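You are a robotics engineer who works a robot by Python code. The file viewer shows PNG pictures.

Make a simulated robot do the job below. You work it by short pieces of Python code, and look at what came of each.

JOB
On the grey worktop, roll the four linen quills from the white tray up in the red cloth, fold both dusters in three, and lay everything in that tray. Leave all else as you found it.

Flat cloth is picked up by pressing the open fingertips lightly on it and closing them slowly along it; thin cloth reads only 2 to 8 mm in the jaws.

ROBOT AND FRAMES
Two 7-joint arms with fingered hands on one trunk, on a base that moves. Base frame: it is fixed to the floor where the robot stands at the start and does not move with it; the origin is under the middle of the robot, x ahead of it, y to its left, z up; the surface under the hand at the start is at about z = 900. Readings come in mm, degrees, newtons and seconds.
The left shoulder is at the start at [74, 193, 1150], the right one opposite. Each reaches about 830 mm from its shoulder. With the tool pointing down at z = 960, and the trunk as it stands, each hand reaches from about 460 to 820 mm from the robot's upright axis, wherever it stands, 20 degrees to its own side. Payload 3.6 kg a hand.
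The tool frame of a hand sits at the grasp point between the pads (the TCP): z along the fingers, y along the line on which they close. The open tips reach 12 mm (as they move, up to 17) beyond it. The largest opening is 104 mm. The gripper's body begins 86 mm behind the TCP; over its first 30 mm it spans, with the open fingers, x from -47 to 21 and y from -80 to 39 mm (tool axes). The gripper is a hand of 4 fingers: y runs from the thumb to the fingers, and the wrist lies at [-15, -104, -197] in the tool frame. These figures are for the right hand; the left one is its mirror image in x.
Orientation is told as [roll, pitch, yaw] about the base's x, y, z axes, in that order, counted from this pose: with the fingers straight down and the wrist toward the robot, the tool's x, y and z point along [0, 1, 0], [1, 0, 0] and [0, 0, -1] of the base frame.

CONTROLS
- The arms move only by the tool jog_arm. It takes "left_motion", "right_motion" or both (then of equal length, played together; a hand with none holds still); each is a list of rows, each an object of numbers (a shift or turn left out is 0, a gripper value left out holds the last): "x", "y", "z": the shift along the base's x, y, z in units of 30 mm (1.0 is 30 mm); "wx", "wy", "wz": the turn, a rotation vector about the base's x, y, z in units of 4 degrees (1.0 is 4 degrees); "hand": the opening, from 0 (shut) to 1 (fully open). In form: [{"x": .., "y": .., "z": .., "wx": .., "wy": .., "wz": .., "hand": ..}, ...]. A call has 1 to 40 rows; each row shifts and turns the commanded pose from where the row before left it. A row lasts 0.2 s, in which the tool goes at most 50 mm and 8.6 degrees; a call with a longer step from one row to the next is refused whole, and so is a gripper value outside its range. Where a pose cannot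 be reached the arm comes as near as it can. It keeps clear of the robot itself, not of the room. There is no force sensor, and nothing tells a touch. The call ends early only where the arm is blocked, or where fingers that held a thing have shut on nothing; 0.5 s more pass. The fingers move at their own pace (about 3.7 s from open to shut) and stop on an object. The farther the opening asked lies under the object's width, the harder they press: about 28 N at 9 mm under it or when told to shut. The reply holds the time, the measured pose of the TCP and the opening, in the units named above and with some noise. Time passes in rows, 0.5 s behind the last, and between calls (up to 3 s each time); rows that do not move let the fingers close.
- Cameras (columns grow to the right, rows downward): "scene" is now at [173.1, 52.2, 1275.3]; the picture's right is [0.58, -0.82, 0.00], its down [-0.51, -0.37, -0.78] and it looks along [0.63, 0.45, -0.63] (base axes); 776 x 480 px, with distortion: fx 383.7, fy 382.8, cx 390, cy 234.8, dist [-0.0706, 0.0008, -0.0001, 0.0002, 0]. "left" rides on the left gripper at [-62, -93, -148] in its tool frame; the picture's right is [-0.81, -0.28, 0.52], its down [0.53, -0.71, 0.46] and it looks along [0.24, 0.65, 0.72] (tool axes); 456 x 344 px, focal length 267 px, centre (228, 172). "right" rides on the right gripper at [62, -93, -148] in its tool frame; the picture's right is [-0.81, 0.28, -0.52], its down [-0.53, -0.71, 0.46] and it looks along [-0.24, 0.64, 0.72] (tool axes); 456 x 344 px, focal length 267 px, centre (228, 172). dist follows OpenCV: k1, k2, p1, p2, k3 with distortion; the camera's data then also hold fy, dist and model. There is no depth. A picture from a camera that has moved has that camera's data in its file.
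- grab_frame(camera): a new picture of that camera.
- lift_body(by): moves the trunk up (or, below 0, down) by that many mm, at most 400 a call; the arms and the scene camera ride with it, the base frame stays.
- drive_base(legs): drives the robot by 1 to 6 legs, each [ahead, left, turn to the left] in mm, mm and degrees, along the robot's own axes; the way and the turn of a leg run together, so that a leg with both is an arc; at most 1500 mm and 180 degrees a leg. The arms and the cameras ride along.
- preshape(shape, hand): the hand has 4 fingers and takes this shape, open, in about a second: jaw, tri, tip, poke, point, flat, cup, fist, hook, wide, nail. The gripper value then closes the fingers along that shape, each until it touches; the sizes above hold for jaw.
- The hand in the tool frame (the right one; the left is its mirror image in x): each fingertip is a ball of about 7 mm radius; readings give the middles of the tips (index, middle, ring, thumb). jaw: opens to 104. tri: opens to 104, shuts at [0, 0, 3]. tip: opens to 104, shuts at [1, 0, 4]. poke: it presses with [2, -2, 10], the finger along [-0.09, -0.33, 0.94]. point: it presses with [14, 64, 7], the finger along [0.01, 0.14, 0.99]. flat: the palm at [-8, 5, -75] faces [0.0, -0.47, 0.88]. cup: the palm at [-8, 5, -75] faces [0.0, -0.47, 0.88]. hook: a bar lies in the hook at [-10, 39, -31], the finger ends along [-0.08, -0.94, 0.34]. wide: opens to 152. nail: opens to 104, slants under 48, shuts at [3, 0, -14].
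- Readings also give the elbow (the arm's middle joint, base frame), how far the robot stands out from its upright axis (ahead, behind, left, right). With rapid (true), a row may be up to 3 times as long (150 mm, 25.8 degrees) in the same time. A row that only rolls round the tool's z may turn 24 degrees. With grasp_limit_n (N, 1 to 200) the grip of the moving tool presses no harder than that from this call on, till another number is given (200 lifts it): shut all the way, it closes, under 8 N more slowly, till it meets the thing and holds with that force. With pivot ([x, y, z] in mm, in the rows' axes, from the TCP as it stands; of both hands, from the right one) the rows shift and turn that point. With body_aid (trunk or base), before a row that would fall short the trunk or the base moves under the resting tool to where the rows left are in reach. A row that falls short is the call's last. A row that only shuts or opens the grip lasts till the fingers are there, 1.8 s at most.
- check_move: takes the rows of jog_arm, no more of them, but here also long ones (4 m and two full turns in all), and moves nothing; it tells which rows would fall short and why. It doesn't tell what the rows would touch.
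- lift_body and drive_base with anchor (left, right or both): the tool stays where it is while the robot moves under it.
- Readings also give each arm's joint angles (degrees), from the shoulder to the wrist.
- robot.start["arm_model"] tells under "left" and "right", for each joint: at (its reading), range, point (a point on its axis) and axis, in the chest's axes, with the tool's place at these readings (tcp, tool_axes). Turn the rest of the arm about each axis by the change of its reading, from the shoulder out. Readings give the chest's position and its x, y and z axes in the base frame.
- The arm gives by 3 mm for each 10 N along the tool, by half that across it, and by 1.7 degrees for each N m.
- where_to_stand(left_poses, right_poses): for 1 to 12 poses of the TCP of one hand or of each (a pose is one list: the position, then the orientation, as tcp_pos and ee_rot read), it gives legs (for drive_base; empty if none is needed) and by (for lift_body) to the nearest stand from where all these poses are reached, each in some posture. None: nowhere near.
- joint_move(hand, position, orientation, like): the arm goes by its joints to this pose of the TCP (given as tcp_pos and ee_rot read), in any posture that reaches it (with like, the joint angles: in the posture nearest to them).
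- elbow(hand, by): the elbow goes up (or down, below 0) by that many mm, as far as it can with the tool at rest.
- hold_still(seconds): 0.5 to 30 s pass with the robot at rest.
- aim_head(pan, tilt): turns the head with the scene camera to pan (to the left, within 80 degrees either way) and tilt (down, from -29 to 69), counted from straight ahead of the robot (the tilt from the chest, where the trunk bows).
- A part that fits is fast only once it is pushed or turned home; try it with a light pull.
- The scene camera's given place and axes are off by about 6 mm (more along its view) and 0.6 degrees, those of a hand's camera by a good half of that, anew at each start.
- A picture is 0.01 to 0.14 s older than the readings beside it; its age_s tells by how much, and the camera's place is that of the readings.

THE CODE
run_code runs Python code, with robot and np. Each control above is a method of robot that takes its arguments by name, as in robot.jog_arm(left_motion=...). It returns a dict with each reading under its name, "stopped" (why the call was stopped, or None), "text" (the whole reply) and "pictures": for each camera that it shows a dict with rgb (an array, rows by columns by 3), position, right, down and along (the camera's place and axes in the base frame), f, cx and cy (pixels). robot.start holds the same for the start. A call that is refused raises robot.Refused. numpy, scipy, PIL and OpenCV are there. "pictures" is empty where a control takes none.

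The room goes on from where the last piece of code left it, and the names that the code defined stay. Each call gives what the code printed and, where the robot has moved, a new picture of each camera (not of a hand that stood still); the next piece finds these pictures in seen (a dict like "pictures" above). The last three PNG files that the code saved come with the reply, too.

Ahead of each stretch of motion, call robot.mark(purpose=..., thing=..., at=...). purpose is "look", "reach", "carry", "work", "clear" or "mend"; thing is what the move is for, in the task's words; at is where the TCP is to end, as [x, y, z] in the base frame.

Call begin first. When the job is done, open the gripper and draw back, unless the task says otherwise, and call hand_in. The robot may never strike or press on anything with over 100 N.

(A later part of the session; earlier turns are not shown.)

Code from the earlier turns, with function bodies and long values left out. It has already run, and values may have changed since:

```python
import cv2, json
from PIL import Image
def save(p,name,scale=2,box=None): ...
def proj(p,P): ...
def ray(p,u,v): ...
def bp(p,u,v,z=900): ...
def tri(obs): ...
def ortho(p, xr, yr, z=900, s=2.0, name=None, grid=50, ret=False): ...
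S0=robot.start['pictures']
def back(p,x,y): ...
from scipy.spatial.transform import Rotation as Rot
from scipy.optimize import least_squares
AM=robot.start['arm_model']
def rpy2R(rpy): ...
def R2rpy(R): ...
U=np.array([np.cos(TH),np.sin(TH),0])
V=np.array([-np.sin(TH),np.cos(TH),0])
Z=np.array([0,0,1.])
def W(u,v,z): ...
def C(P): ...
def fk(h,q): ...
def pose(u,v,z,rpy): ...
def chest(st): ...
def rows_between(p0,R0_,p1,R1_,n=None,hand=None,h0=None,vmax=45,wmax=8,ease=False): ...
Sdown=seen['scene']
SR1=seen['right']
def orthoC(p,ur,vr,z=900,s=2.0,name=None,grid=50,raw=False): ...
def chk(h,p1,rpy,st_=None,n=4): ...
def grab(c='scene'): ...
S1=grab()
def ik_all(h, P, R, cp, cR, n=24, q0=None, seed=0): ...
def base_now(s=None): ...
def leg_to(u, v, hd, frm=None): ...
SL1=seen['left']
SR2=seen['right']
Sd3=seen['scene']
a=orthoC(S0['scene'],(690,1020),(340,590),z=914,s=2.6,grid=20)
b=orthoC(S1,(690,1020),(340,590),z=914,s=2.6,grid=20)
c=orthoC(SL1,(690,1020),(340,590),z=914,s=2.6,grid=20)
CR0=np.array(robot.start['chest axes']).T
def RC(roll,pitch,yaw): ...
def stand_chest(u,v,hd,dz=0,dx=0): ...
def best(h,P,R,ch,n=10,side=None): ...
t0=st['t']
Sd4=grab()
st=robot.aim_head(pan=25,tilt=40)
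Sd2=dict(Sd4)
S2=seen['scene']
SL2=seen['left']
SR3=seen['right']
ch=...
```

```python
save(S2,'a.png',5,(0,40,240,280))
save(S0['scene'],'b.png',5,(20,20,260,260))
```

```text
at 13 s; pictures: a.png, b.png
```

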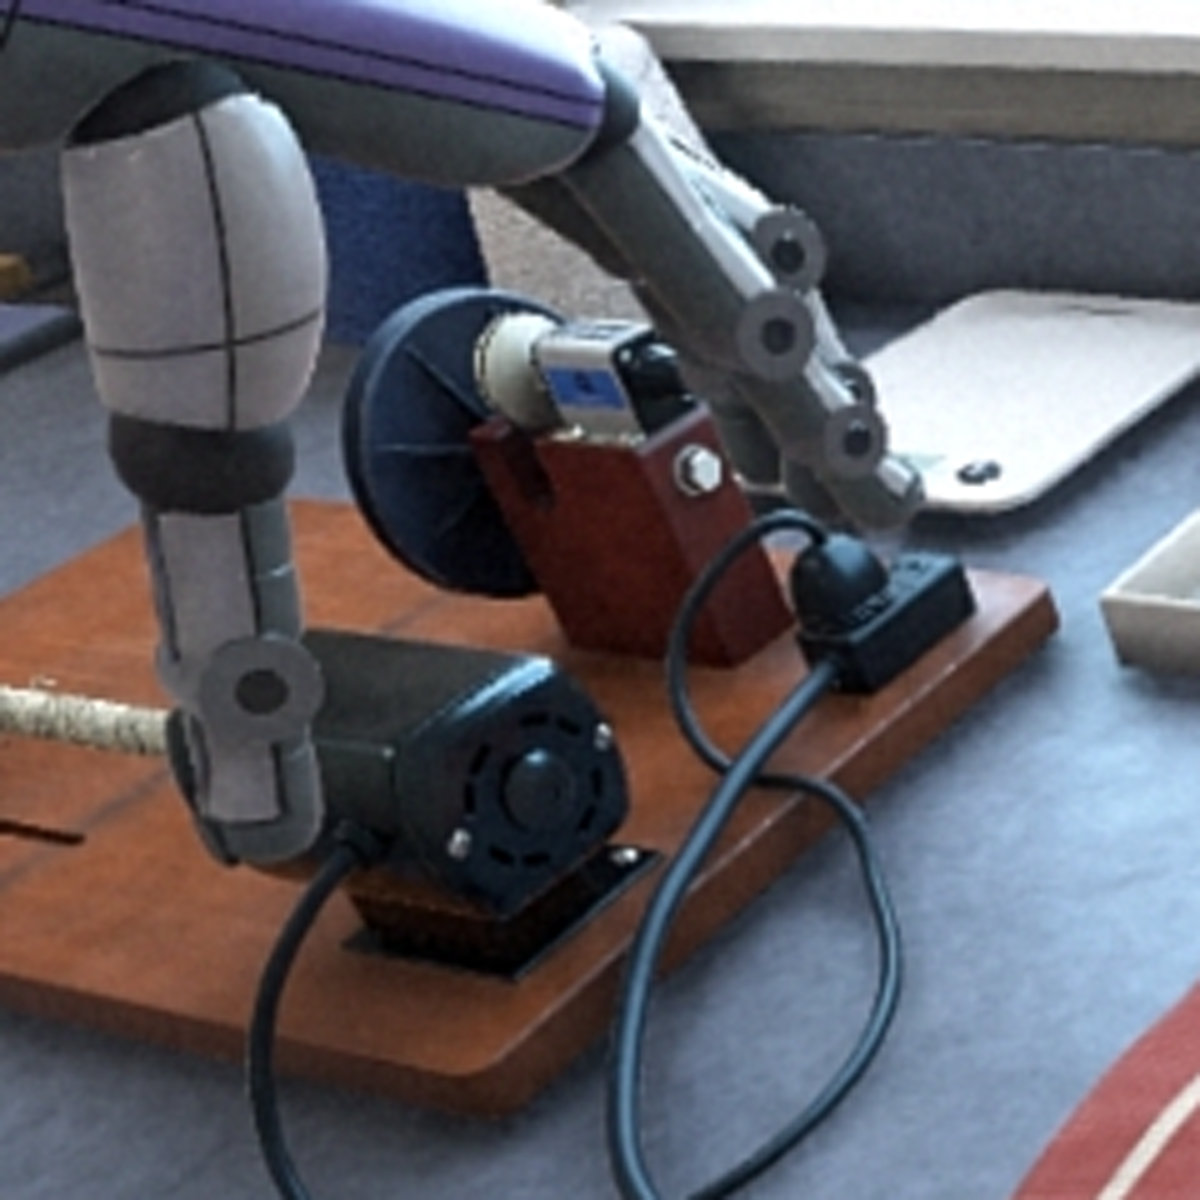

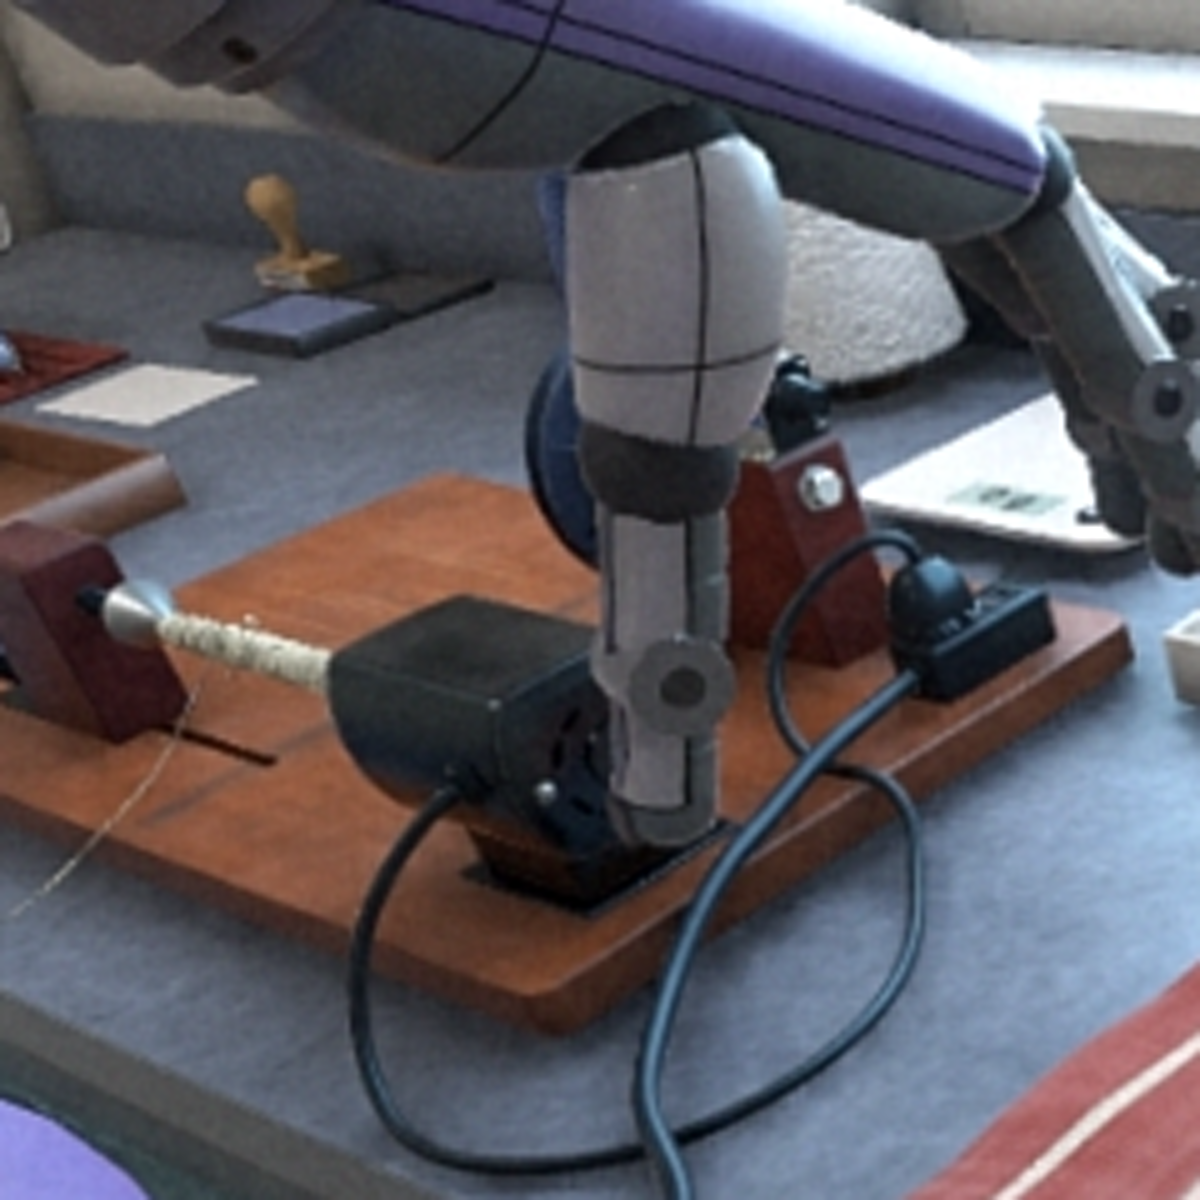

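```python
B=bp(S2,730/5,40+665/5,920);print(C(B))
for z in (990,1000,1010,1020): print(z,C(bp(S2,645/5,40+455/5,z)))
for z in (1030,1040,1050,1060,1070): print(z,C(bp(S2,470/5,40+290/5,z)))
print('wheel bottom',C(bp(S2,500/5,40+598/5,928)))
X,e=tri([(S2,700/5-.4,40+470/5-.4),(S0['scene'],20+820/5-.4,20+487/5-.4)]);print('bolt',C(X),e)
PICS=[('scene',S0['scene']),('left',S0['left']),('right',S0['right']),('scene',Sdown),('right',SR1),('scene',S1),('scene',Sd3),('left',SL1),('right',SR2),('scene',S2),('left',SL2),('right',SR3)]
```

```text
[648.  684.9 920. ]
990 [673.4 712.7 990. ]
1000 [ 655.7  691.2 1000. ]
1010 [ 638.2  669.7 1010. ]
1020 [ 620.6  648.2 1020. ]
1030 [ 716.1  819.8 1030. ]
1040 [ 693.9  790.4 1040. ]
1050 [ 671.6  760.9 1050. ]
1060 [ 649.4  731.5 1060. ]
1070 [ 627.3  702.1 1070. ]
wheel bottom [660.2 805.7 928. ]
bolt [ 637.4  647.3 1007.8] [array([-0. , -0.1]), array([0. , 0.2])]
at 13 s; pictures: none, as the robot has not moved
```

```python
def ik1(h,P,R,ch,q0,wpref=0.0,qpref=None):
    cp,cR=ch;m=AM[h];lo=np.array(m['range'])[:,0];hi=np.array(m['range'])[:,1]
    Pc=cR.T@(np.asarray(P,float)-cp);Rc=cR.T@R
    def f(q):
        p_,R_,_=fk(h,q); mg=np.minimum(q-lo,hi-q)
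        return np.r_[p_-Pc,200*Rot.from_matrix(R_@Rc.T).as_rotvec(),0.03*np.maximum(0,30-mg),0.002*(q-q0)]
    s=least_squares(f,np.clip(q0,lo+.1,hi-.1),bounds=(lo,hi),max_nfev=80)
    pts=fk(h,s.x)[2]@cR.T+cp
    return s.x,float(np.linalg.norm(s.fun[:6])),pts,float(np.minimum(s.x-lo,hi-s.x).min())
for stand in [(135,10,-11),(135,10,-3),(120,10,-18)]:
  ch=stand_chest(*stand); print(stand)
  for u in (520,570):
    for pit in (0,10,20,30):
        o=ik_all('left',W(u,310,915),RC(0,pit,0),*ch,n=8,q0=np.array([55,84,-26,120,78,-80,11.]))
        o=sorted([a for a in o if a[0][5]<0],key=lambda a:-a[2])[:1]
        print(u,pit,[(a[0].tolist(),C(a[1]).tolist(),float(a[2])) for a in o])
  for pit in (-22,-30):
    q,e,pts,mg=ik1('left',W(948,478,915),RC(0,pit,24),ch,np.array([96,49,-58,35,33,-28,42.]));print('q4',pit,q.round(),round(e,1),C(pts[3]),C(pts[5]))
```

```text
(135, 10, -11)
520 0 []
520 10 [([150.0, -11.0, 119.0, 142.0, -66.0, -66.0, -125.0], [506.8, 97.1, 1297.0], 2.0)]
520 20 [([168.0, -1.0, 132.0, 135.0, -84.0, -37.0, -115.0], [464.7, 158.2, 1371.0], 2.0)]
520 30 [([154.0, -11.0, 124.0, 128.0, -98.0, -51.0, -95.0], [496.8, 98.0, 1315.0], 12.0)]
570 0 [([137.0, -17.0, 113.0, 139.0, -53.0, -82.0, -119.0], [523.3, 66.4, 1229.0], 5.0)]
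570 10 [([56.0, 109.0, -43.0, 133.0, 69.0, -50.0, 55.0], [283.7, 484.8, 1233.0], 11.0)]
570 20 [([141.0, -17.0, 113.0, 125.0, -80.0, -67.0, -98.0], [513.7, 64.2, 1254.0], 6.0)]
570 30 [([53.0, 88.0, -25.0, 117.0, 84.0, -84.0, 39.0], [335.7, 484.9, 1141.0], 27.0)]
q4 -22 [101.  44. -56.  25.  44. -30.  25.] 0.0 [ 510.6  337.8 1088.7] [ 786.   422.2 1058.8]
q4 -30 [ 93.  50. -56.  39.  25. -26.  50.] 0.0 [ 485.8  366.7 1068. ] [ 769.2  414.7 1033.6]
(135, 10, -3)
520 0 []
520 10 [([13.0, 146.0, -22.0, 139.0, 31.0, -15.0, 113.0], [327.8, 376.4, 1384.0], 1.0)]
520 20 [([153.0, -23.0, 127.0, 132.0, -81.0, -57.0, -104.0], [470.2, 86.9, 1299.0], 0.0)]
520 30 [([169.0, -4.0, 147.0, 124.0, -118.0, -29.0, -77.0], [438.5, 180.6, 1373.0], 0.0)]
570 0 [([147.0, -23.0, 125.0, 136.0, -53.0, -69.0, -120.0], [483.2, 85.4, 1273.0], 0.0)]
570 10 [([52.0, 85.0, -25.0, 129.0, 65.0, -72.0, 47.0], [275.6, 505.7, 1122.0], 15.0)]
570 20 [([83.0, 80.0, -53.0, 121.0, 74.0, -82.0, 43.0], [307.6, 497.5, 1118.0], 23.0)]
570 30 [([149.0, -22.0, 127.0, 113.0, -100.0, -57.0, -78.0], [482.3, 91.6, 1281.0], 1.0)]
q4 -22 [107.  29. -64.  11.  51. -24.  20.] 12.0 [ 506.6  311.9 1100.9] [ 772.7  416.5 1055.5]
q4 -30 [104.  30. -60.  14.  36. -17.  32.] 0.2 [ 502.   316.4 1086.9] [ 769.   414.6 1033.6]
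(120, 10, -18)
520 0 []
520 10 [([36.0, 140.0, -53.0, 141.0, 39.0, -15.0, 95.0], [310.5, 381.8, 1374.0], 3.0)]
520 20 [([96.0, 115.0, -77.0, 135.0, 79.0, -65.0, 43.0], [253.3, 480.5, 1198.0], 9.0)]
520 30 [([146.0, -7.0, 113.0, 128.0, -93.0, -60.0, -98.0], [517.4, 72.6, 1280.0], 16.0)]
570 0 [([81.0, 119.0, -74.0, 138.0, 52.0, -41.0, 63.0], [248.7, 472.2, 1235.0], 6.0)]
570 10 [([85.0, 113.0, -70.0, 132.0, 70.0, -53.0, 49.0], [270.8, 476.1, 1215.0], 12.0)]
570 20 [([58.0, 113.0, -47.0, 125.0, 86.0, -53.0, 44.0], [310.7, 461.2, 1250.0], 19.0)]
570 30 [([138.0, -9.0, 108.0, 117.0, -92.0, -68.0, -88.0], [528.8, 58.2, 1239.0], 14.0)]
q4 -22 [ 98.  52. -52.  23.  48. -29.  21.] 0.0 [ 514.4  326.8 1090.3] [ 785.9  422.2 1058.8]
q4 -30 [ 88.  57. -49.  38.  28. -25.  46.] 0.0 [ 487.6  356.8 1067.8] [ 769.2  414.7 1033.6]
at 13 s; pictures: none, as the robot has not moved
```

```python
robot.mark(purpose="reach",thing="linen quills",at=[float(a) for a in W(594,635,1110)])
t0=st['t']
hd=base_now()[2]
legs=[leg_to(-75,150,hd),leg_to(-75,470,hd,frm=(-75,150,hd)),leg_to(95,560,-38,frm=(-75,470,hd))]
print(legs)
st=robot.drive_base(legs=legs)
print(st['stopped'],st['t']-t0,base_now())
print(C(st['left_tcp_pos']),C(st['left_elbow']),C(st['right_tcp_pos']))
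```

```text
[[-74.95159613584494, 38.69403360583117, 0.0], [-61.60702928829038, 314.01365247751846, 0.0], [118.32170712160796, 153.90637231689726, -26.9]]
None 6.000000000000002 (96.1, 567.5, -38.1)
[ 595.4  645.5 1110.4] [ 449.4  928.3 1119. ] [ 392.3  245.7 1059.8]
at 19 s; pictures: scene, right, left
```

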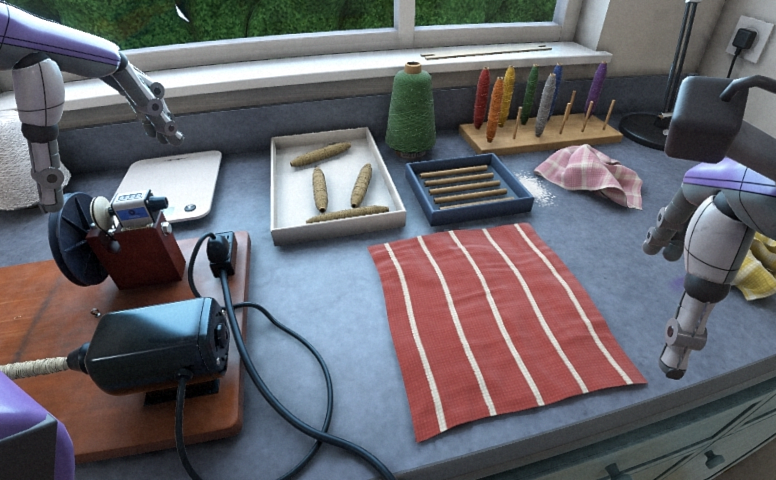

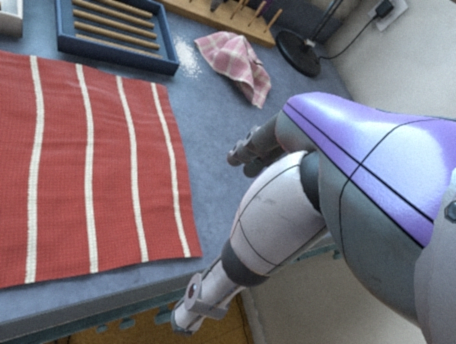

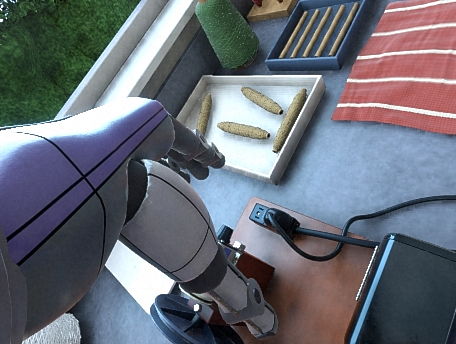

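```python
def grabavg(c='scene',n=4):
    ps=[grab(c) for i in range(n)]
    p=dict(ps[-1]); p['rgb']=np.mean([q['rgb'].astype(np.float32) for q in ps],0).round().astype(np.uint8)
    for k in('position','right','down','along'): p[k]=np.mean([q[k] for q in ps],0)
    return p
S3=grabavg();SL3=grabavg('left');SR4=grabavg('right')
PICS+=[('scene',S3),('left',SL3),('right',SR4)]
UR,VR,SS=(360,1000),(-330,640),1.0
def o2w(c,r,z=902): return W(UR[1]-r/SS,VR[1]-c/SS,z)
OR=[]
for cam,p in PICS:
    im=orthoC(p,UR,VR,z=902,s=SS,raw=True)
    g=cv2.GaussianBlur(im.astype(np.float32),(0,0),1.3)
    valid=cv2.erode((im.sum(2)>0).astype(np.uint8),np.ones((5,5)))
    OR.append((g,valid))
tracks=[]
hw=16;sr=22
for ref in (9,12,5,6,10,14,13):
    g,valid=OR[ref];gr=g.mean(2)
    pts=cv2.goodFeaturesToTrack(gr,250,0.01,14,mask=cv2.erode(valid,np.ones((2*hw+1,2*hw+1))),blockSize=7)
    for c,r in pts[:,0].astype(int):
        if r<hw+sr or c<hw+sr or r>gr.shape[0]-hw-sr-1 or c>gr.shape[1]-hw-sr-1: continue
        T=g[r-hw:r+hw+1,c-hw:c+hw+1];tr=[(ref,*proj(PICS[ref][1],o2w(c,r)))]
        for j,(g2,v2) in enumerate(OR):
            if j==ref or v2[r-hw:r+hw+1,c-hw:c+hw+1].min()==0: continue
            M=cv2.matchTemplate(g2[r-hw-sr:r+hw+sr+1,c-hw-sr:c+hw+sr+1],T,cv2.TM_CCOEFF_NORMED)
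            a,b=np.unravel_index(M.argmax(),M.shape)
            if M[a,b]<0.92 or min(a,b)<1 or max(a,b)>2*sr-1: continue
            M2=M.copy();M2[max(0,a-4):a+5,max(0,b-4):b+5]=-1
            if M2.max()>M[a,b]-0.04: continue
            da=0.5*(M[a-1,b]-M[a+1,b])/(M[a-1,b]-2*M[a,b]+M[a+1,b]);db=0.5*(M[a,b-1]-M[a,b+1])/(M[a,b-1]-2*M[a,b]+M[a,b+1])
            tr.append((j,*proj(PICS[j][1],o2w(c+b-sr+db,r+a-sr+da))))
        if len(tr)>=3 and np.ptp([PICS[t[0]][1]['position'] for t in tr],axis=0).max()>120: tracks.append(tr)
print(len(tracks),np.bincount([t[0] for tr in tracks for t in tr]))
CAMS=['scene','left','right']
CAL={c:np.zeros(6) for c in CAMS}
def cal(p,cam,x=None):
    x=CAL[cam] if x is None else x
    A=np.stack([p['right'],p['down'],p['along']],1);u_,s_,vt=np.linalg.svd(A);A=u_@vt
    q=dict(p);q['position']=p['position']+A@x[:3];B=A@Rot.from_rotvec(np.radians(x[3:])).as_matrix()
    q['right'],q['down'],q['along']=B.T;return q
def rays(p,uv):
    x=(uv[:,0]-p['cx'])/p['f']; y=(uv[:,1]-p['cy'])/p.get('fy',p['f'])
    if 'dist' in p:
        k1,k2,p1,p2,k3=p['dist']; x0,y0=x,y
        for i in range(12):
            r2=x*x+y*y; s=1+k1*r2+k2*r2*r2
            x=(x0-(2*p1*x*y+p2*(r2+2*x*x)))/s; y=(y0-(p1*(r2+2*y*y)+2*p2*x*y))/s
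    d=x[:,None]*p['right']+y[:,None]*p['down']+p['along'];return d/np.linalg.norm(d,axis=1,keepdims=True)
def ba_res(x,OB,nt,ret=False):
    O=np.zeros((len(OB),3));D=O.copy();F=np.zeros(len(OB))
    for j,(cam,p) in enumerate(PICS):
        m=OB[:,1]==j
        if not m.any(): continue
        q=cal(p,cam,x[6*CAMS.index(cam):][:6]);O[m]=q['position'];D[m]=rays(q,OB[m,2:]);F[m]=q['f']
    M=np.eye(3)-D[:,:,None]*D[:,None,:];A=np.zeros((nt,3,3));b=np.zeros((nt,3));ti=OB[:,0].astype(int)
    np.add.at(A,ti,M);np.add.at(b,ti,np.einsum('nij,nj->ni',M,O));X=np.linalg.solve(A+1e-9*np.eye(3),b[...,None])[...,0]
    d=X[ti]-O;e=np.einsum('nij,nj->ni',M,d)/np.linalg.norm(d,axis=1,keepdims=True)*F[:,None]
    if ret: return X,e
    sig=np.r_[4,4,6,.4,.4,.4,2.5,2.5,3,.25,.25,.25,2.5,2.5,3,.25,.25,.25]
    return np.r_[e.ravel(),0.7*x/sig]
OB=np.array([(i,*t) for i,tr in enumerate(tracks) for t in tr],float)
s=least_squares(ba_res,np.zeros(18),args=(OB,len(tracks)),loss='cauchy',f_scale=0.4,x_scale=np.tile([3,3,3,.3,.3,.3],3))
print(s.x.reshape(3,6).round(2))
for xx in (np.zeros(18),s.x):
    X,e=ba_res(xx,OB,len(tracks),True);print(np.percentile(np.linalg.norm(e,axis=1),[50,75,90]).round(2),np.percentile(X[:,2],[10,25,50,75,90]).round(1))
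im=orthoC(cal(S2,'scene',s.x[:6]),UR,VR,z=902,s=1.6,grid=0)
for P in C(X): cv2.putText(im,'%d'%round(P[2]-900),(int((VR[1]-P[1])*1.6),int((UR[1]-P[0])*1.6)),0,0.4,(0,255,0),1)
Image.fromarray(im).save('o1.png')
```

```text
365 [247 126 100  54  45 222  66 163  88 262 173  93 172  35 134]
[[ 0.76  1.19  8.43 -0.27  0.18  0.4 ]
 [ 0.    0.31  5.81 -0.27  0.03 -0.1 ]
 [ 4.42  3.74  2.52  0.35  0.14 -0.42]]
[1.51 2.07 2.97] [905.4 911.6 916.7 928.9 944.6]
[0.14 0.23 0.39] [902.4 905.  908.1 919.6 932.6]
at 19 s; pictures: o1.png
```

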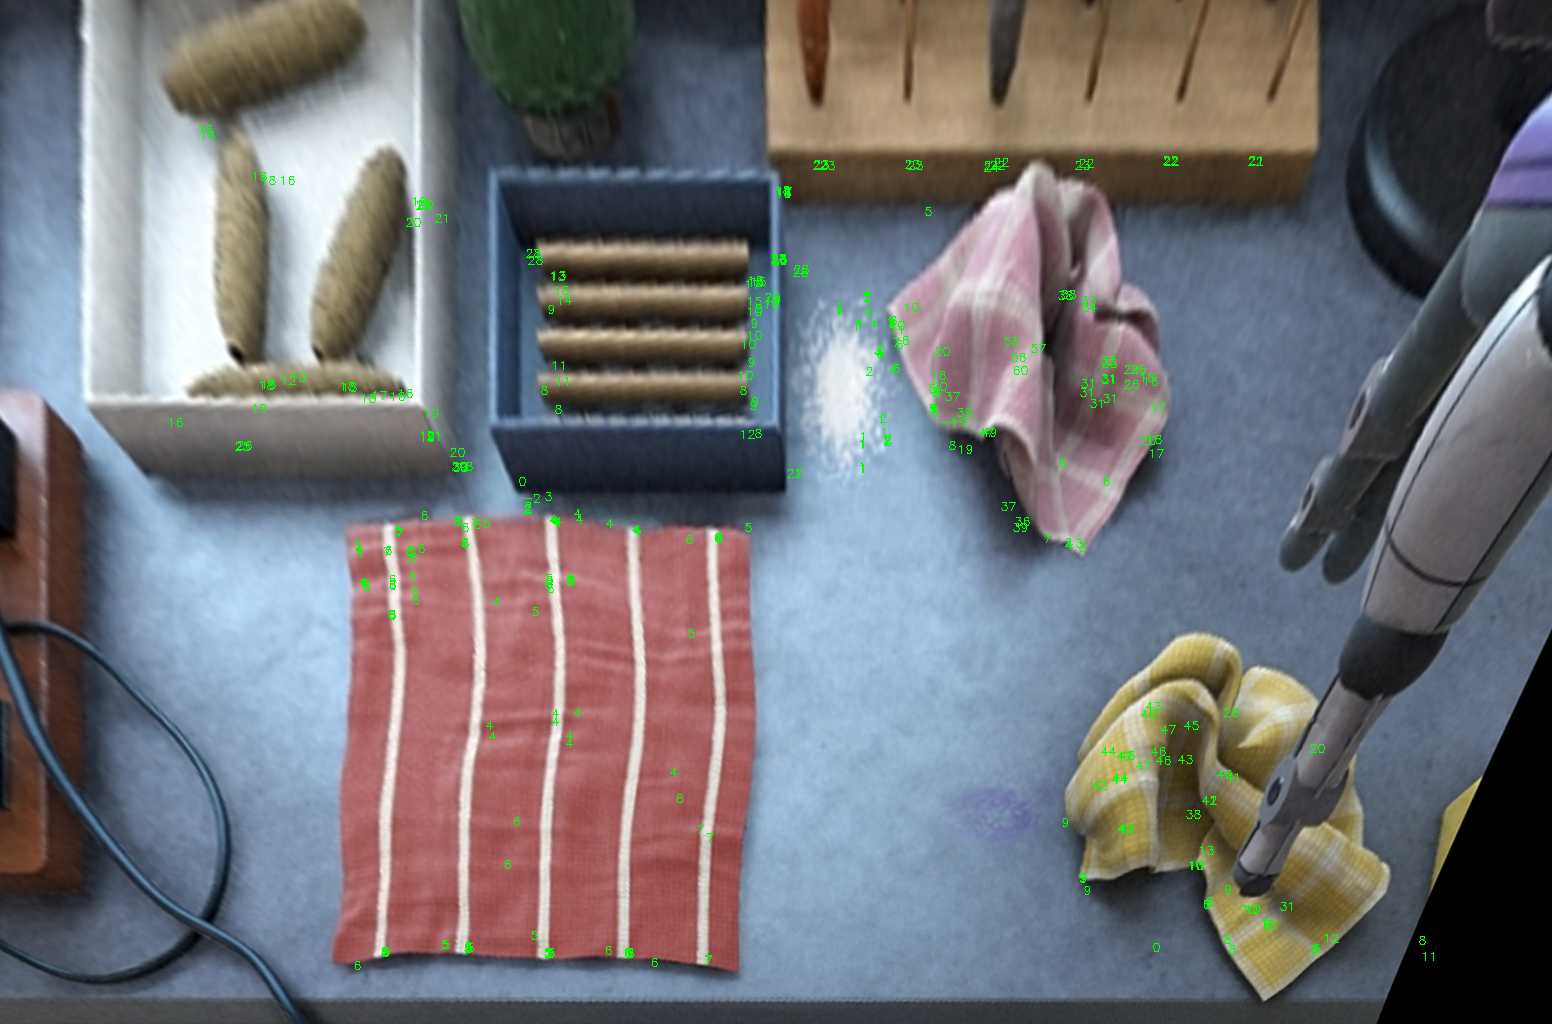

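```python
for i,c in enumerate(CAMS): CAL[c]=s.x[6*i:6*i+6].copy()
def tips(h,s_=None):
    s_=s_ or st
    return np.array(s_[h+'_tcp_pos'])+np.array(s_[h+'_fingertips'])@rpy2R(s_[h+'_ee_rot']).T
def crop_marks(p,pts,box,scale=6,rad=7):
    im=cv2.resize(np.ascontiguousarray(p['rgb'][box[1]:box[3],box[0]:box[2]]),None,fx=scale,fy=scale,interpolation=cv2.INTER_CUBIC)
    for P in pts:
        uv=proj(p,P);d=(P-p['position'])@p['along']
        c=((uv-box[:2]+0.5)*scale)
        if abs(c).max()<1e4: cv2.circle(im,(int(c[0]),int(c[1])),max(2,int(rad*p['f']/d*scale)),(0,255,0),1)
    return im
Sc=cal(S3,'scene');Lc=cal(SL3,'left');Rc_=cal(SR4,'right')
a=crop_marks(Sc,tips('left'),np.array([20,100,200,240]),4);b=crop_marks(Sc,tips('right'),np.array([600,210,740,390]),4)
c=crop_marks(Lc,tips('left'),np.array([160,120,300,344]),3);d=crop_marks(Rc_,tips('right'),np.array([160,120,300,344]),3)
def hcat(L):
    H=max(i.shape[0] for i in L);return np.hstack([np.pad(i,((0,H-i.shape[0]),(0,4),(0,0))) for i in L])
Image.fromarray(hcat([a,b,c,d])).save('a.png')
a=orthoC(Sc,(690,1020),(340,590),z=915,s=2.6,grid=20)
b=orthoC(Lc,(690,1020),(340,590),z=915,s=2.6,grid=20)
c=orthoC(cal(S2,'scene'),(690,1020),(340,590),z=915,s=2.6,grid=20)
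Image.fromarray(hcat([a,b,c])).save('o1.png')
Image.fromarray(hcat([crop_marks(Sc,[],np.array([260,115,420,255]),6),crop_marks(Lc,[],np.array([170,60,335,200]),6)])).save('b.png')
```

```text
at 19 s; pictures: o1.png, b.png
```

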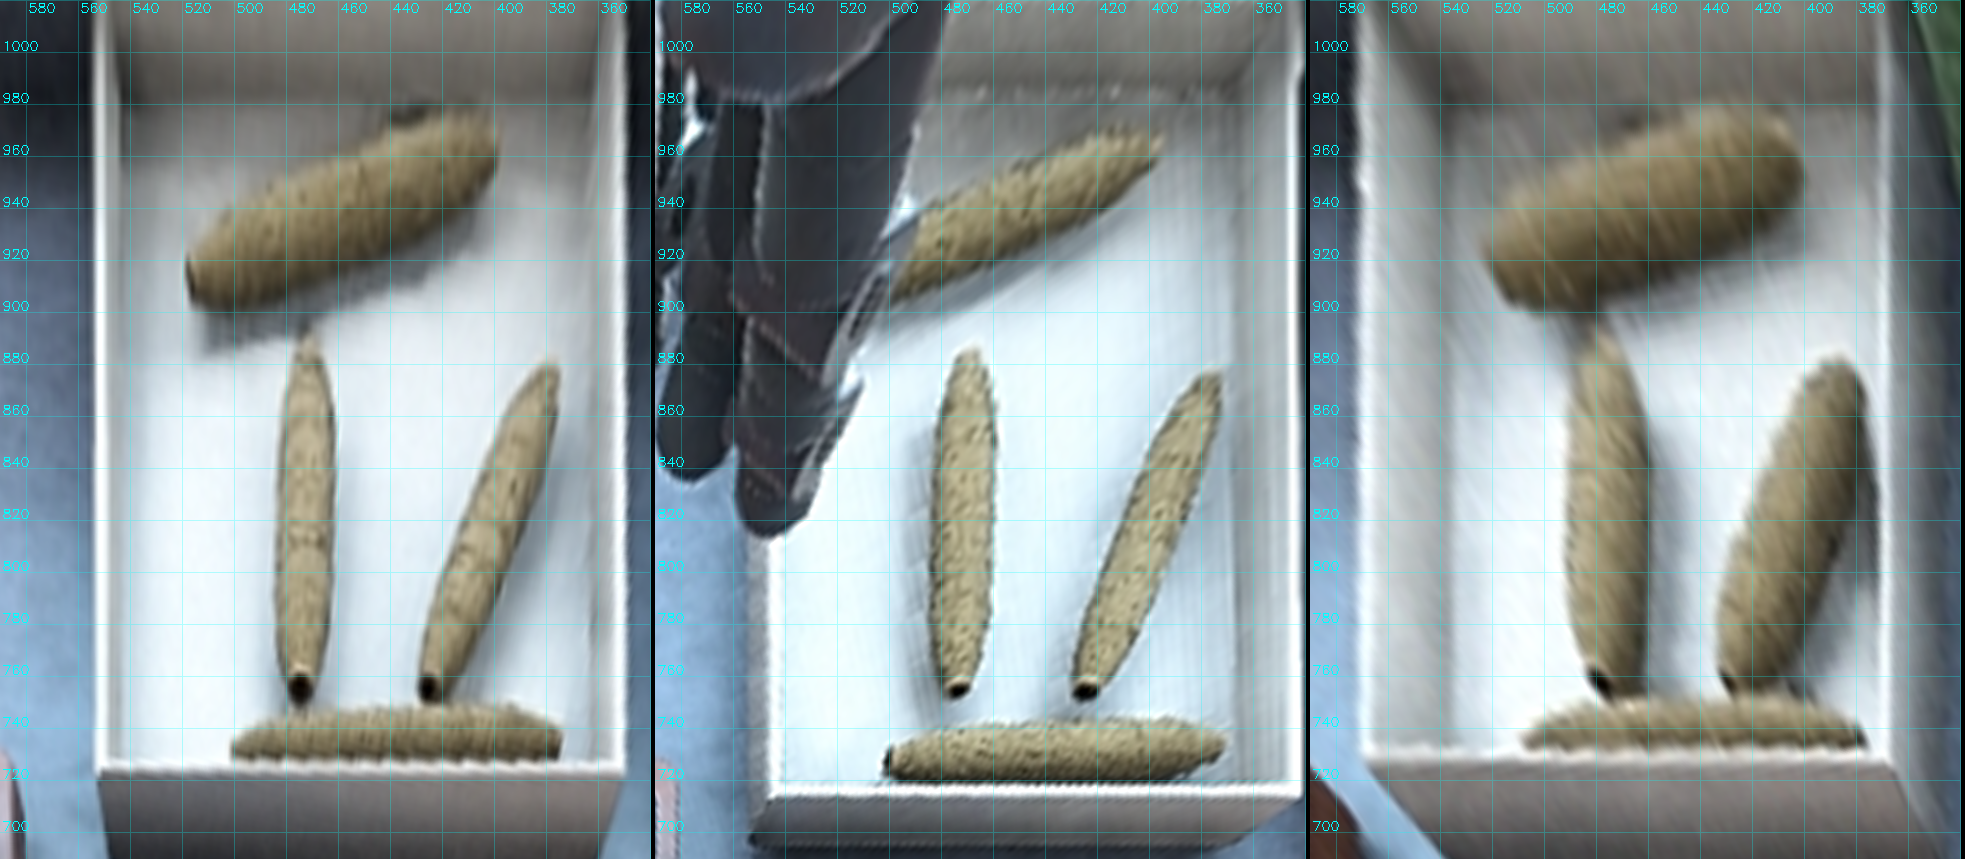

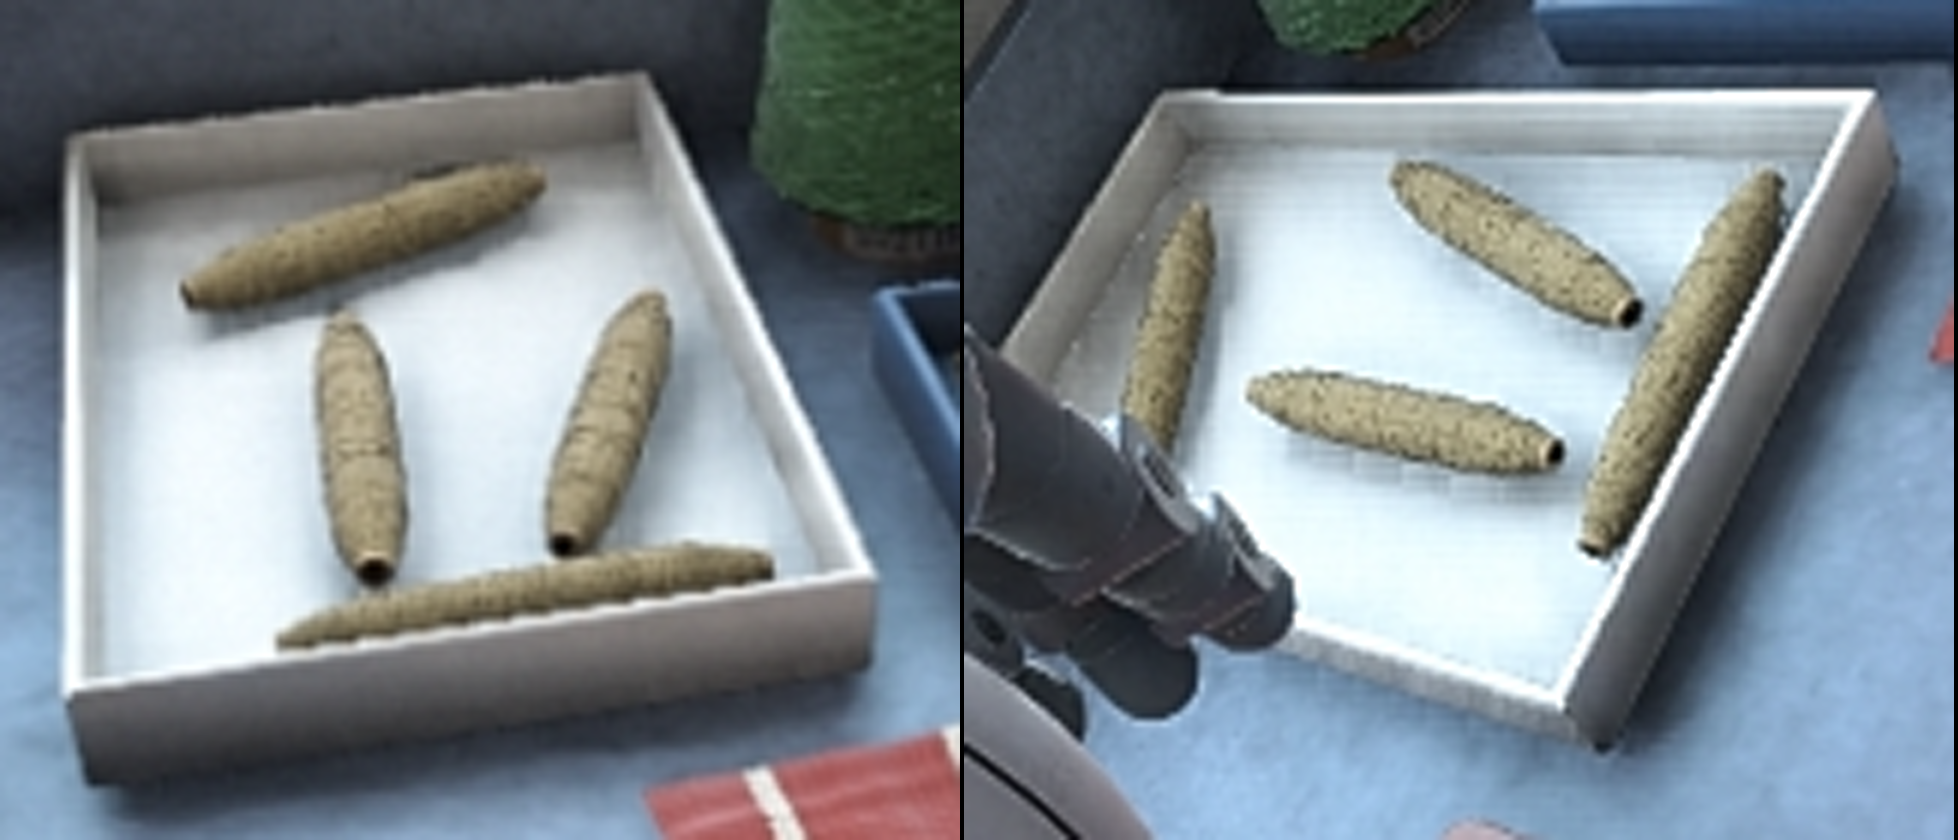

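View /workdir/runs/start0/a.png

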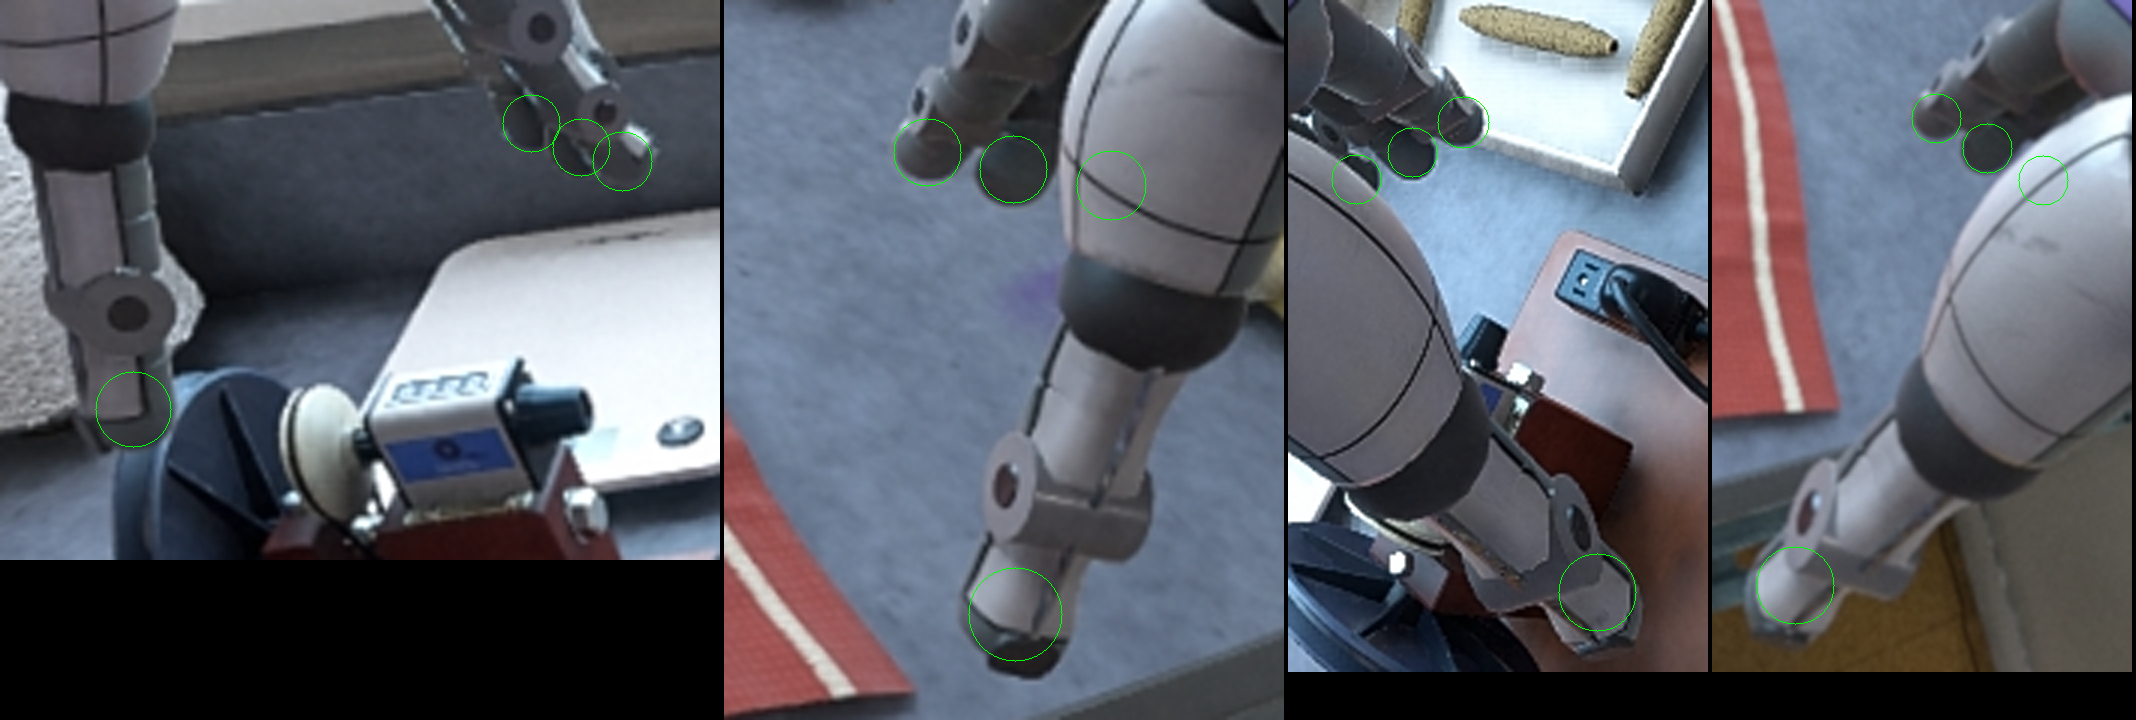

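```python
def px(box,scale,x,y,xo=0): return (box[0]+(x-xo)/scale-0.5+0.5/scale, box[1]+y/scale-0.5+0.5/scale)
bs=(260,115);bl=(170,60)
for nm,a,b in [('near-left',(68,697),(1566,712)),('near-right',(873,572),(1872,92)),('far-right',(645,72),(1165,92)),('q2',(374,572),(1556,452)),('q3',(563,543),(1631,312))]:
    X,e=tri([(Sc,*px(bs,6,*a)),(Lc,*px(bl,6,*b,964))]);print(nm,C(X),e)
print(C(bp(Sc,*px(bs,6,68,137),936)),C(bp(Sc,*px(bs,6,85,785),900)),C(bp(Sc,*px(bs,6,872,660),900)))
```

```text
near-left [703.5 550.1 928.5] [array([-0.4,  0.6]), array([-0.2, -0.6])]
near-right [704.1 356.1 930.7] [array([-0.1,  0.2]), array([-0.1, -0.2])]
far-right [997.1 357.1 932.3] [array([-0. ,  0.2]), array([-0.1, -0.1])]
q2 [752.3 474.7 917.5] [array([ 0.1, -0.1]), array([0.1, 0.1])]
q3 [751.9 425.9 918.1] [array([-0. ,  0.1]), array([-0. , -0.1])]
[988.9 549.1 936. ] [706.2 551.2 900. ] [708.  354.5 900. ]
at 19 s; pictures: none, as the robot has not moved
```

```python
from scipy.interpolate import PchipInterpolator
from scipy.spatial.transform import Slerp, RotationSpline
CMD={}
def sync(h=None):
    for k in ([h] if h else ['left','right']):
        CMD[k]=(np.array(st[k+'_tcp_pos'],float),rpy2R(st[k+'_ee_rot']))
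sync()
def path(h,wps,start=None):
    """wps: list of (n_rows, P, R, opening_mm or None); smooth through the points; returns list of (P,R,hand)"""
    P0,Rs=start or CMD[h]
    ts=np.cumsum([0]+[w[0] for w in wps]).astype(float)
    Ps=[P0];Rl=[Rs]
    for w in wps:
        Ps.append(Ps[-1] if w[1] is None else np.asarray(w[1],float));Rl.append(Rl[-1] if w[2] is None else w[2])
    tt=np.arange(1,ts[-1]+1)
    Pc=np.array(Ps)@np.stack([U,V,Z],1)
    if len(Ps)>2: Pi=PchipInterpolator(ts,Pc)(tt)
    else: Pi=Pc[0]+(tt/ts[-1])[:,None]*(Pc[1]-Pc[0])
    Pi=Pi@np.stack([U,V,Z])
    Ri=Slerp(ts,Rot.from_matrix(np.array(Rl)))(tt).as_matrix()
    hs=[]
    for w in wps: hs+=[w[3] if len(w)>3 else None]*w[0]
    return list(zip(Pi,Ri,hs))
def torows(h,pp):
    P,R=CMD[h];rows=[]
    for P1,R1,hd in pp:
        d=(P1-P)/30;w=np.degrees(Rot.from_matrix(R1@R.T).as_rotvec())/4
        assert np.linalg.norm(d)*30<49.9 and np.linalg.norm(w)*4<8.55,(len(rows),np.linalg.norm(d)*30,np.linalg.norm(w)*4)
        r_=dict(x=d[0],y=d[1],z=d[2],wx=w[0],wy=w[1],wz=w[2])
        r_={k:round(float(v),5) for k,v in r_.items() if abs(v)>1e-5}
        if hd is not None: r_['hand']=float(np.clip(hd/104,0,1))
        if not r_: r_={'x':0.0}
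        rows.append(r_);P,R=P1,R1
    return rows
def rep(hs=('left','right')):
    for h in hs:
        R=rpy2R(st[h+'_ee_rot']);e=np.array(st[h+'_ee_rot'])-[0,0,11]
        print(h,'tcp',C(st[h+'_tcp_pos']),'rpy',e.round(1),'w',st[h+'_width'],'err',C(np.array(st[h+'_tcp_pos'])-CMD[h][0]),'elbow',C(st[h+'_elbow']),'q',np.round(st[h+'_joint angles']).tolist())
        print('   tips',C(tips(h)).tolist())
    print('t',st['t'],'chest z',st['chest position'][2],'stopped',st['stopped'])
LAST={}
def go(left=None,right=None,check=False,quiet=False,**kw):
    global st
    pp={h:(path(h,w) if not isinstance(w[0][0],np.ndarray) else w) for h,w in(('left',left),('right',right)) if w}
    n=max(len(p) for p in pp.values())
    for h in pp: pp[h]=pp[h]+[(pp[h][-1][0],pp[h][-1][1],None)]*(n-len(pp[h]))
    args={h+'_motion':torows(h,p) for h,p in pp.items()}
    c=robot.check_move(**args)['text']
    ok=c.startswith('every row')
    if check or not ok:
        print('CHECK:',c.split('\n')[0] if ok else c[:700])
        if check or not kw.pop('force',False): return ok
    kw.pop('force',None)
    st=robot.jog_arm(**args,**kw)
    for h in pp: CMD[h]=(pp[h][-1][0],pp[h][-1][1])
    for c_,p in st['pictures'].items(): LAST[c_]=cal(p,c_)
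    extra=[l for l in st['text'].split('\n') if l.split(':')[0] not in st]
    if extra: print('!!',extra)
    if not quiet: rep(list(pp))
    if st['stopped']: print('STOPPED',st['stopped']); sync(); return False
    return True
def mark(purpose,thing,P): robot.mark(purpose=purpose,thing=thing,at=[round(float(a),1) for a in P])
def predict(h,wps,every=3):
    q=np.array(st[h+'_joint angles'],float);ch=chest(st)
    for i,(P,R,_) in enumerate(path(h,wps)):
        q,e,pts,mg=ik1(h,P,R,ch,q)
        if i%every==0 or e>2: print(i,C(P),q.round().tolist(),round(e,1),'elb',C(pts[3]),'wr',C(pts[5]))
    print('end',q.round().tolist(),C(pts[3]),C(pts[5]))
Rq2=RC(12,12,-91)
wp=[(6,W(740,540,1085),RC(8,8,-70),42),(6,W(808,476,995),Rq2,42)]
predict('left',wp+[(4,W(812,473,920),Rq2)],2)
go(left=wp,check=True)
```

```text
0 [ 625.1  624.9 1109.4] [-36.0, 84.0, 102.0, 125.0, 93.0, -89.0, 24.0] 0.0 elb [ 459.2  923.9 1152.9] wr [ 558.2  701.1 1308.9]
2 [ 679.   586.9 1102.7] [-36.0, 94.0, 95.0, 112.0, 93.0, -84.0, 10.0] 0.0 elb [ 500.   886.7 1173.8] wr [ 624.2  661.3 1306.4]
4 [ 722.8  554.1 1091.5] [-36.0, 104.0, 88.0, 99.0, 95.0, -80.0, -6.0] 0.0 elb [ 529.5  847.2 1191.9] wr [ 679.5  624.2 1299.5]
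6 [ 755.5  526.2 1076.1] [-36.0, 112.0, 82.0, 88.0, 99.0, -76.0, -19.0] 0.0 elb [ 548.3  811.3 1205.4] wr [ 719.8  592.8 1286.7]
8 [ 784.3  499.  1047.6] [-36.0, 119.0, 74.0, 78.0, 105.0, -70.0, -31.0] 0.0 elb [ 561.4  776.5 1214.5] wr [ 752.9  564.1 1259.4]
10 [ 803.9  479.8 1012.4] [-38.0, 125.0, 67.0, 70.0, 112.0, -64.0, -44.0] 0.0 elb [ 570.4  745.9 1216.1] wr [ 776.6  542.9 1225.3]
12 [809.6 474.8 977.6] [-39.0, 127.0, 61.0, 68.0, 117.0, -59.0, -51.0] 0.0 elb [ 573.9  734.5 1211.9] wr [ 784.2  536.7 1191.1]
14 [811.7 473.2 940. ] [-41.0, 128.0, 55.0, 68.0, 121.0, -53.0, -53.0] 0.0 elb [ 576.5  727.5 1205.7] wr [ 786.3  535.1 1153.5]
end [-42.0, 129.0, 53.0, 67.0, 123.0, -50.0, -55.0] [ 577.9  723.4 1201.9] [ 786.6  534.9 1133.5]
CHECK: every row is in reach
at 19 s; pictures: scene
```

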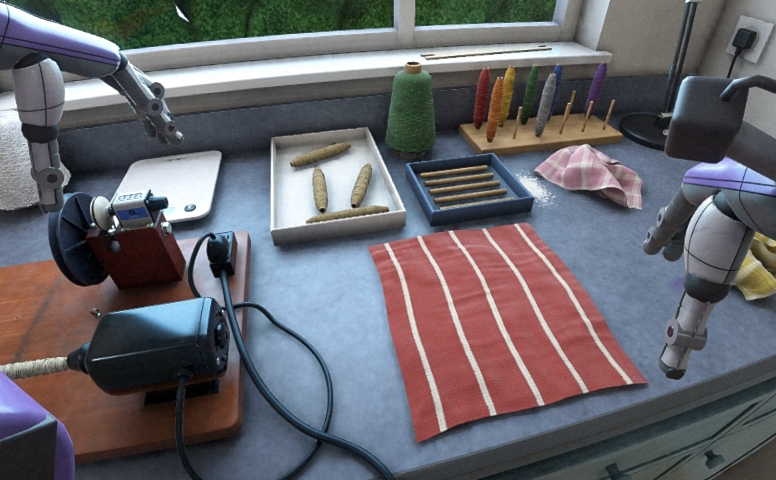

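```python
mark("reach","first linen quill",W(812,473,920))
go(left=wp)
print(st['left_fingertips'])
```

```text
left tcp [807.3 475.9 994.9] rpy [ 11.7  11.9 -90.9] w 43.2 err [-0.7 -0.1 -0.1] elbow [ 573.4  738.2 1208. ] q [-41.0, 126.0, 68.0, 68.0, 113.0, -64.0, -49.0]
   tips [[802.2, 450.2, 983.5], [818.6, 448.9, 986.5], [832.8, 445.5, 994.3], [808.0, 504.4, 998.2]]
t 21.5 chest z 1160.0 stopped None
[[-5.8, 27.6, 4.8], [10.9, 28.0, 5.0], [26.5, 29.5, -0.2], [-0.3, -28.6, 2.6]]
at 21 s; pictures: scene, left
```

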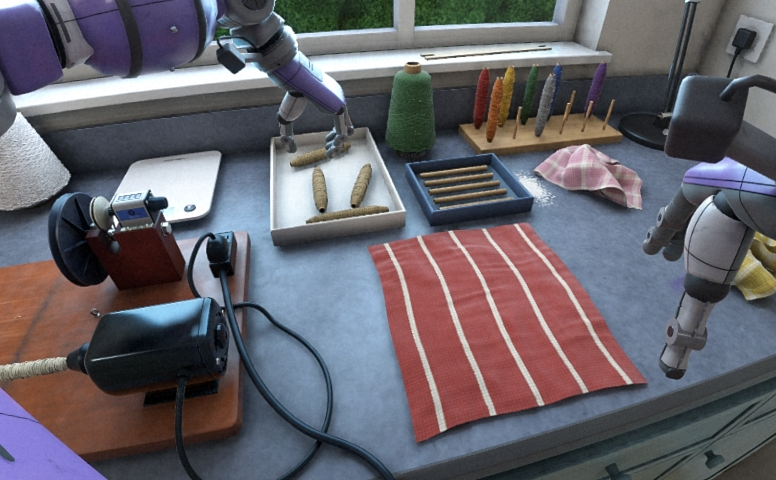

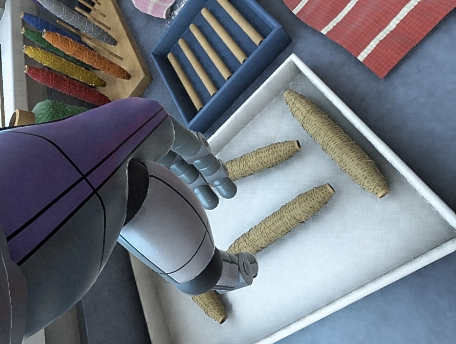

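```python
SL4=seen['left'];L4=cal(SL4,'left')
a=orthoC(L4,(690,1000),(340,570),z=916.5,s=3,grid=20);b=orthoC(LAST['scene'],(690,1000),(340,570),z=916.5,s=3,grid=20)
Image.fromarray(hcat([a,b])).save('o1.png')
def tipmodel(h,w):
    ws=[0,43,104]
    T=np.array([[[-6,7,4],[11,7,4],[27,8,0],[0,-8,3]],[[-5.8,27.6,4.8],[10.9,28,5],[26.5,29.5,-.2],[-.3,-28.6,2.6]],[[-6.3,57.4,3.2],[11,59.5,3.6],[28.2,59.8,.3],[-.6,-59,1.2]]],float)
    t=np.array([[np.interp(w,ws,T[:,i,j]) for j in range(3)] for i in range(4)])
    if h=='right': t[:,0]*=-1
    return t
def tipsat(h,P,R,w): return C(P+tipmodel(h,w)@R.T)
Rq2=RC(8,4,-91)
for w in (43,22): print(tipsat('left',W(812,472,921),Rq2,w).tolist())
predict('left',[(4,W(812,472,921),Rq2)])
X,e=tri([(L4,331,191),(Sc,*px(bs,6,374,572)),(Lc,*px(bl,6,1556,452,964))]);print(C(X),e)
```

```text
Traceback (most recent call last):
  File "code26", line 3, in <module>
    a=orthoC(L4,(690,1000),(340,570),z=916.5,s=3,grid=20);b=orthoC(LAST['scene'],(690,1000),(340,570),z=916.5,s=3,grid=20)
                                                                   ~~~~^^^^^^^^^
KeyError: 'scene'
at 21 s; pictures: none, as the robot has not moved
```

```python
def G(c='scene',n=1): return cal(grabavg(c,n),c)
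S4=cal(seen['scene'],'scene')
a=orthoC(L4,(690,1000),(340,570),z=916.5,s=3,grid=20);b=orthoC(S4,(690,1000),(340,570),z=916.5,s=3,grid=20)
Image.fromarray(hcat([a,b])).save('o1.png')
def tipmodel(h,w):
    ws=[0,43,104]
    T=np.array([[[-6,7,4],[11,7,4],[27,8,0],[0,-8,3]],[[-5.8,27.6,4.8],[10.9,28,5],[26.5,29.5,-.2],[-.3,-28.6,2.6]],[[-6.3,57.4,3.2],[11,59.5,3.6],[28.2,59.8,.3],[-.6,-59,1.2]]],float)
    t=np.array([[np.interp(w,ws,T[:,i,j]) for j in range(3)] for i in range(4)])
    if h=='right': t[:,0]*=-1
    return t
def tipsat(h,P,R,w): return C(P+tipmodel(h,w)@R.T)
Rq2=RC(8,4,-91)
for w in (43,22): print(tipsat('left',W(812,472,921),Rq2,w).tolist())
predict('left',[(4,W(812,472,921),Rq2)])
X,e=tri([(L4,331,191),(Sc,*px(bs,6,374,572)),(Lc,*px(bl,6,1556,452,964))]);print(C(X),e)
```

```text
[[806.5, 444.9, 913.5], [823.0, 444.1, 915.6], [837.7, 441.8, 922.8], [812.6, 500.7, 920.4]]
[[806.5, 455.0, 914.6], [823.2, 454.3, 916.8], [838.1, 452.3, 923.5], [812.6, 490.7, 919.5]]
0 [809.  475.  976.5] [-39.0, 126.0, 60.0, 68.0, 120.0, -58.0, -52.0] 0.0 elb [ 573.3  737.8 1211. ] wr [ 787.2  544.1 1188.2]
3 [812. 472. 921.] [-43.0, 127.0, 53.0, 64.0, 136.0, -49.0, -64.0] 0.0 elb [ 577.2  733.3 1193.6] wr [ 800.8  562.6 1125.3]
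end [-43.0, 127.0, 53.0, 64.0, 136.0, -49.0, -64.0] [ 577.2  733.3 1193.6] [ 800.8  562.6 1125.3]
[754.5 474.9 915.5] [array([-0.7, -1.9]), array([-0.1,  0.1]), array([-0.6,  0.7])]
at 21 s; pictures: o1.png
```

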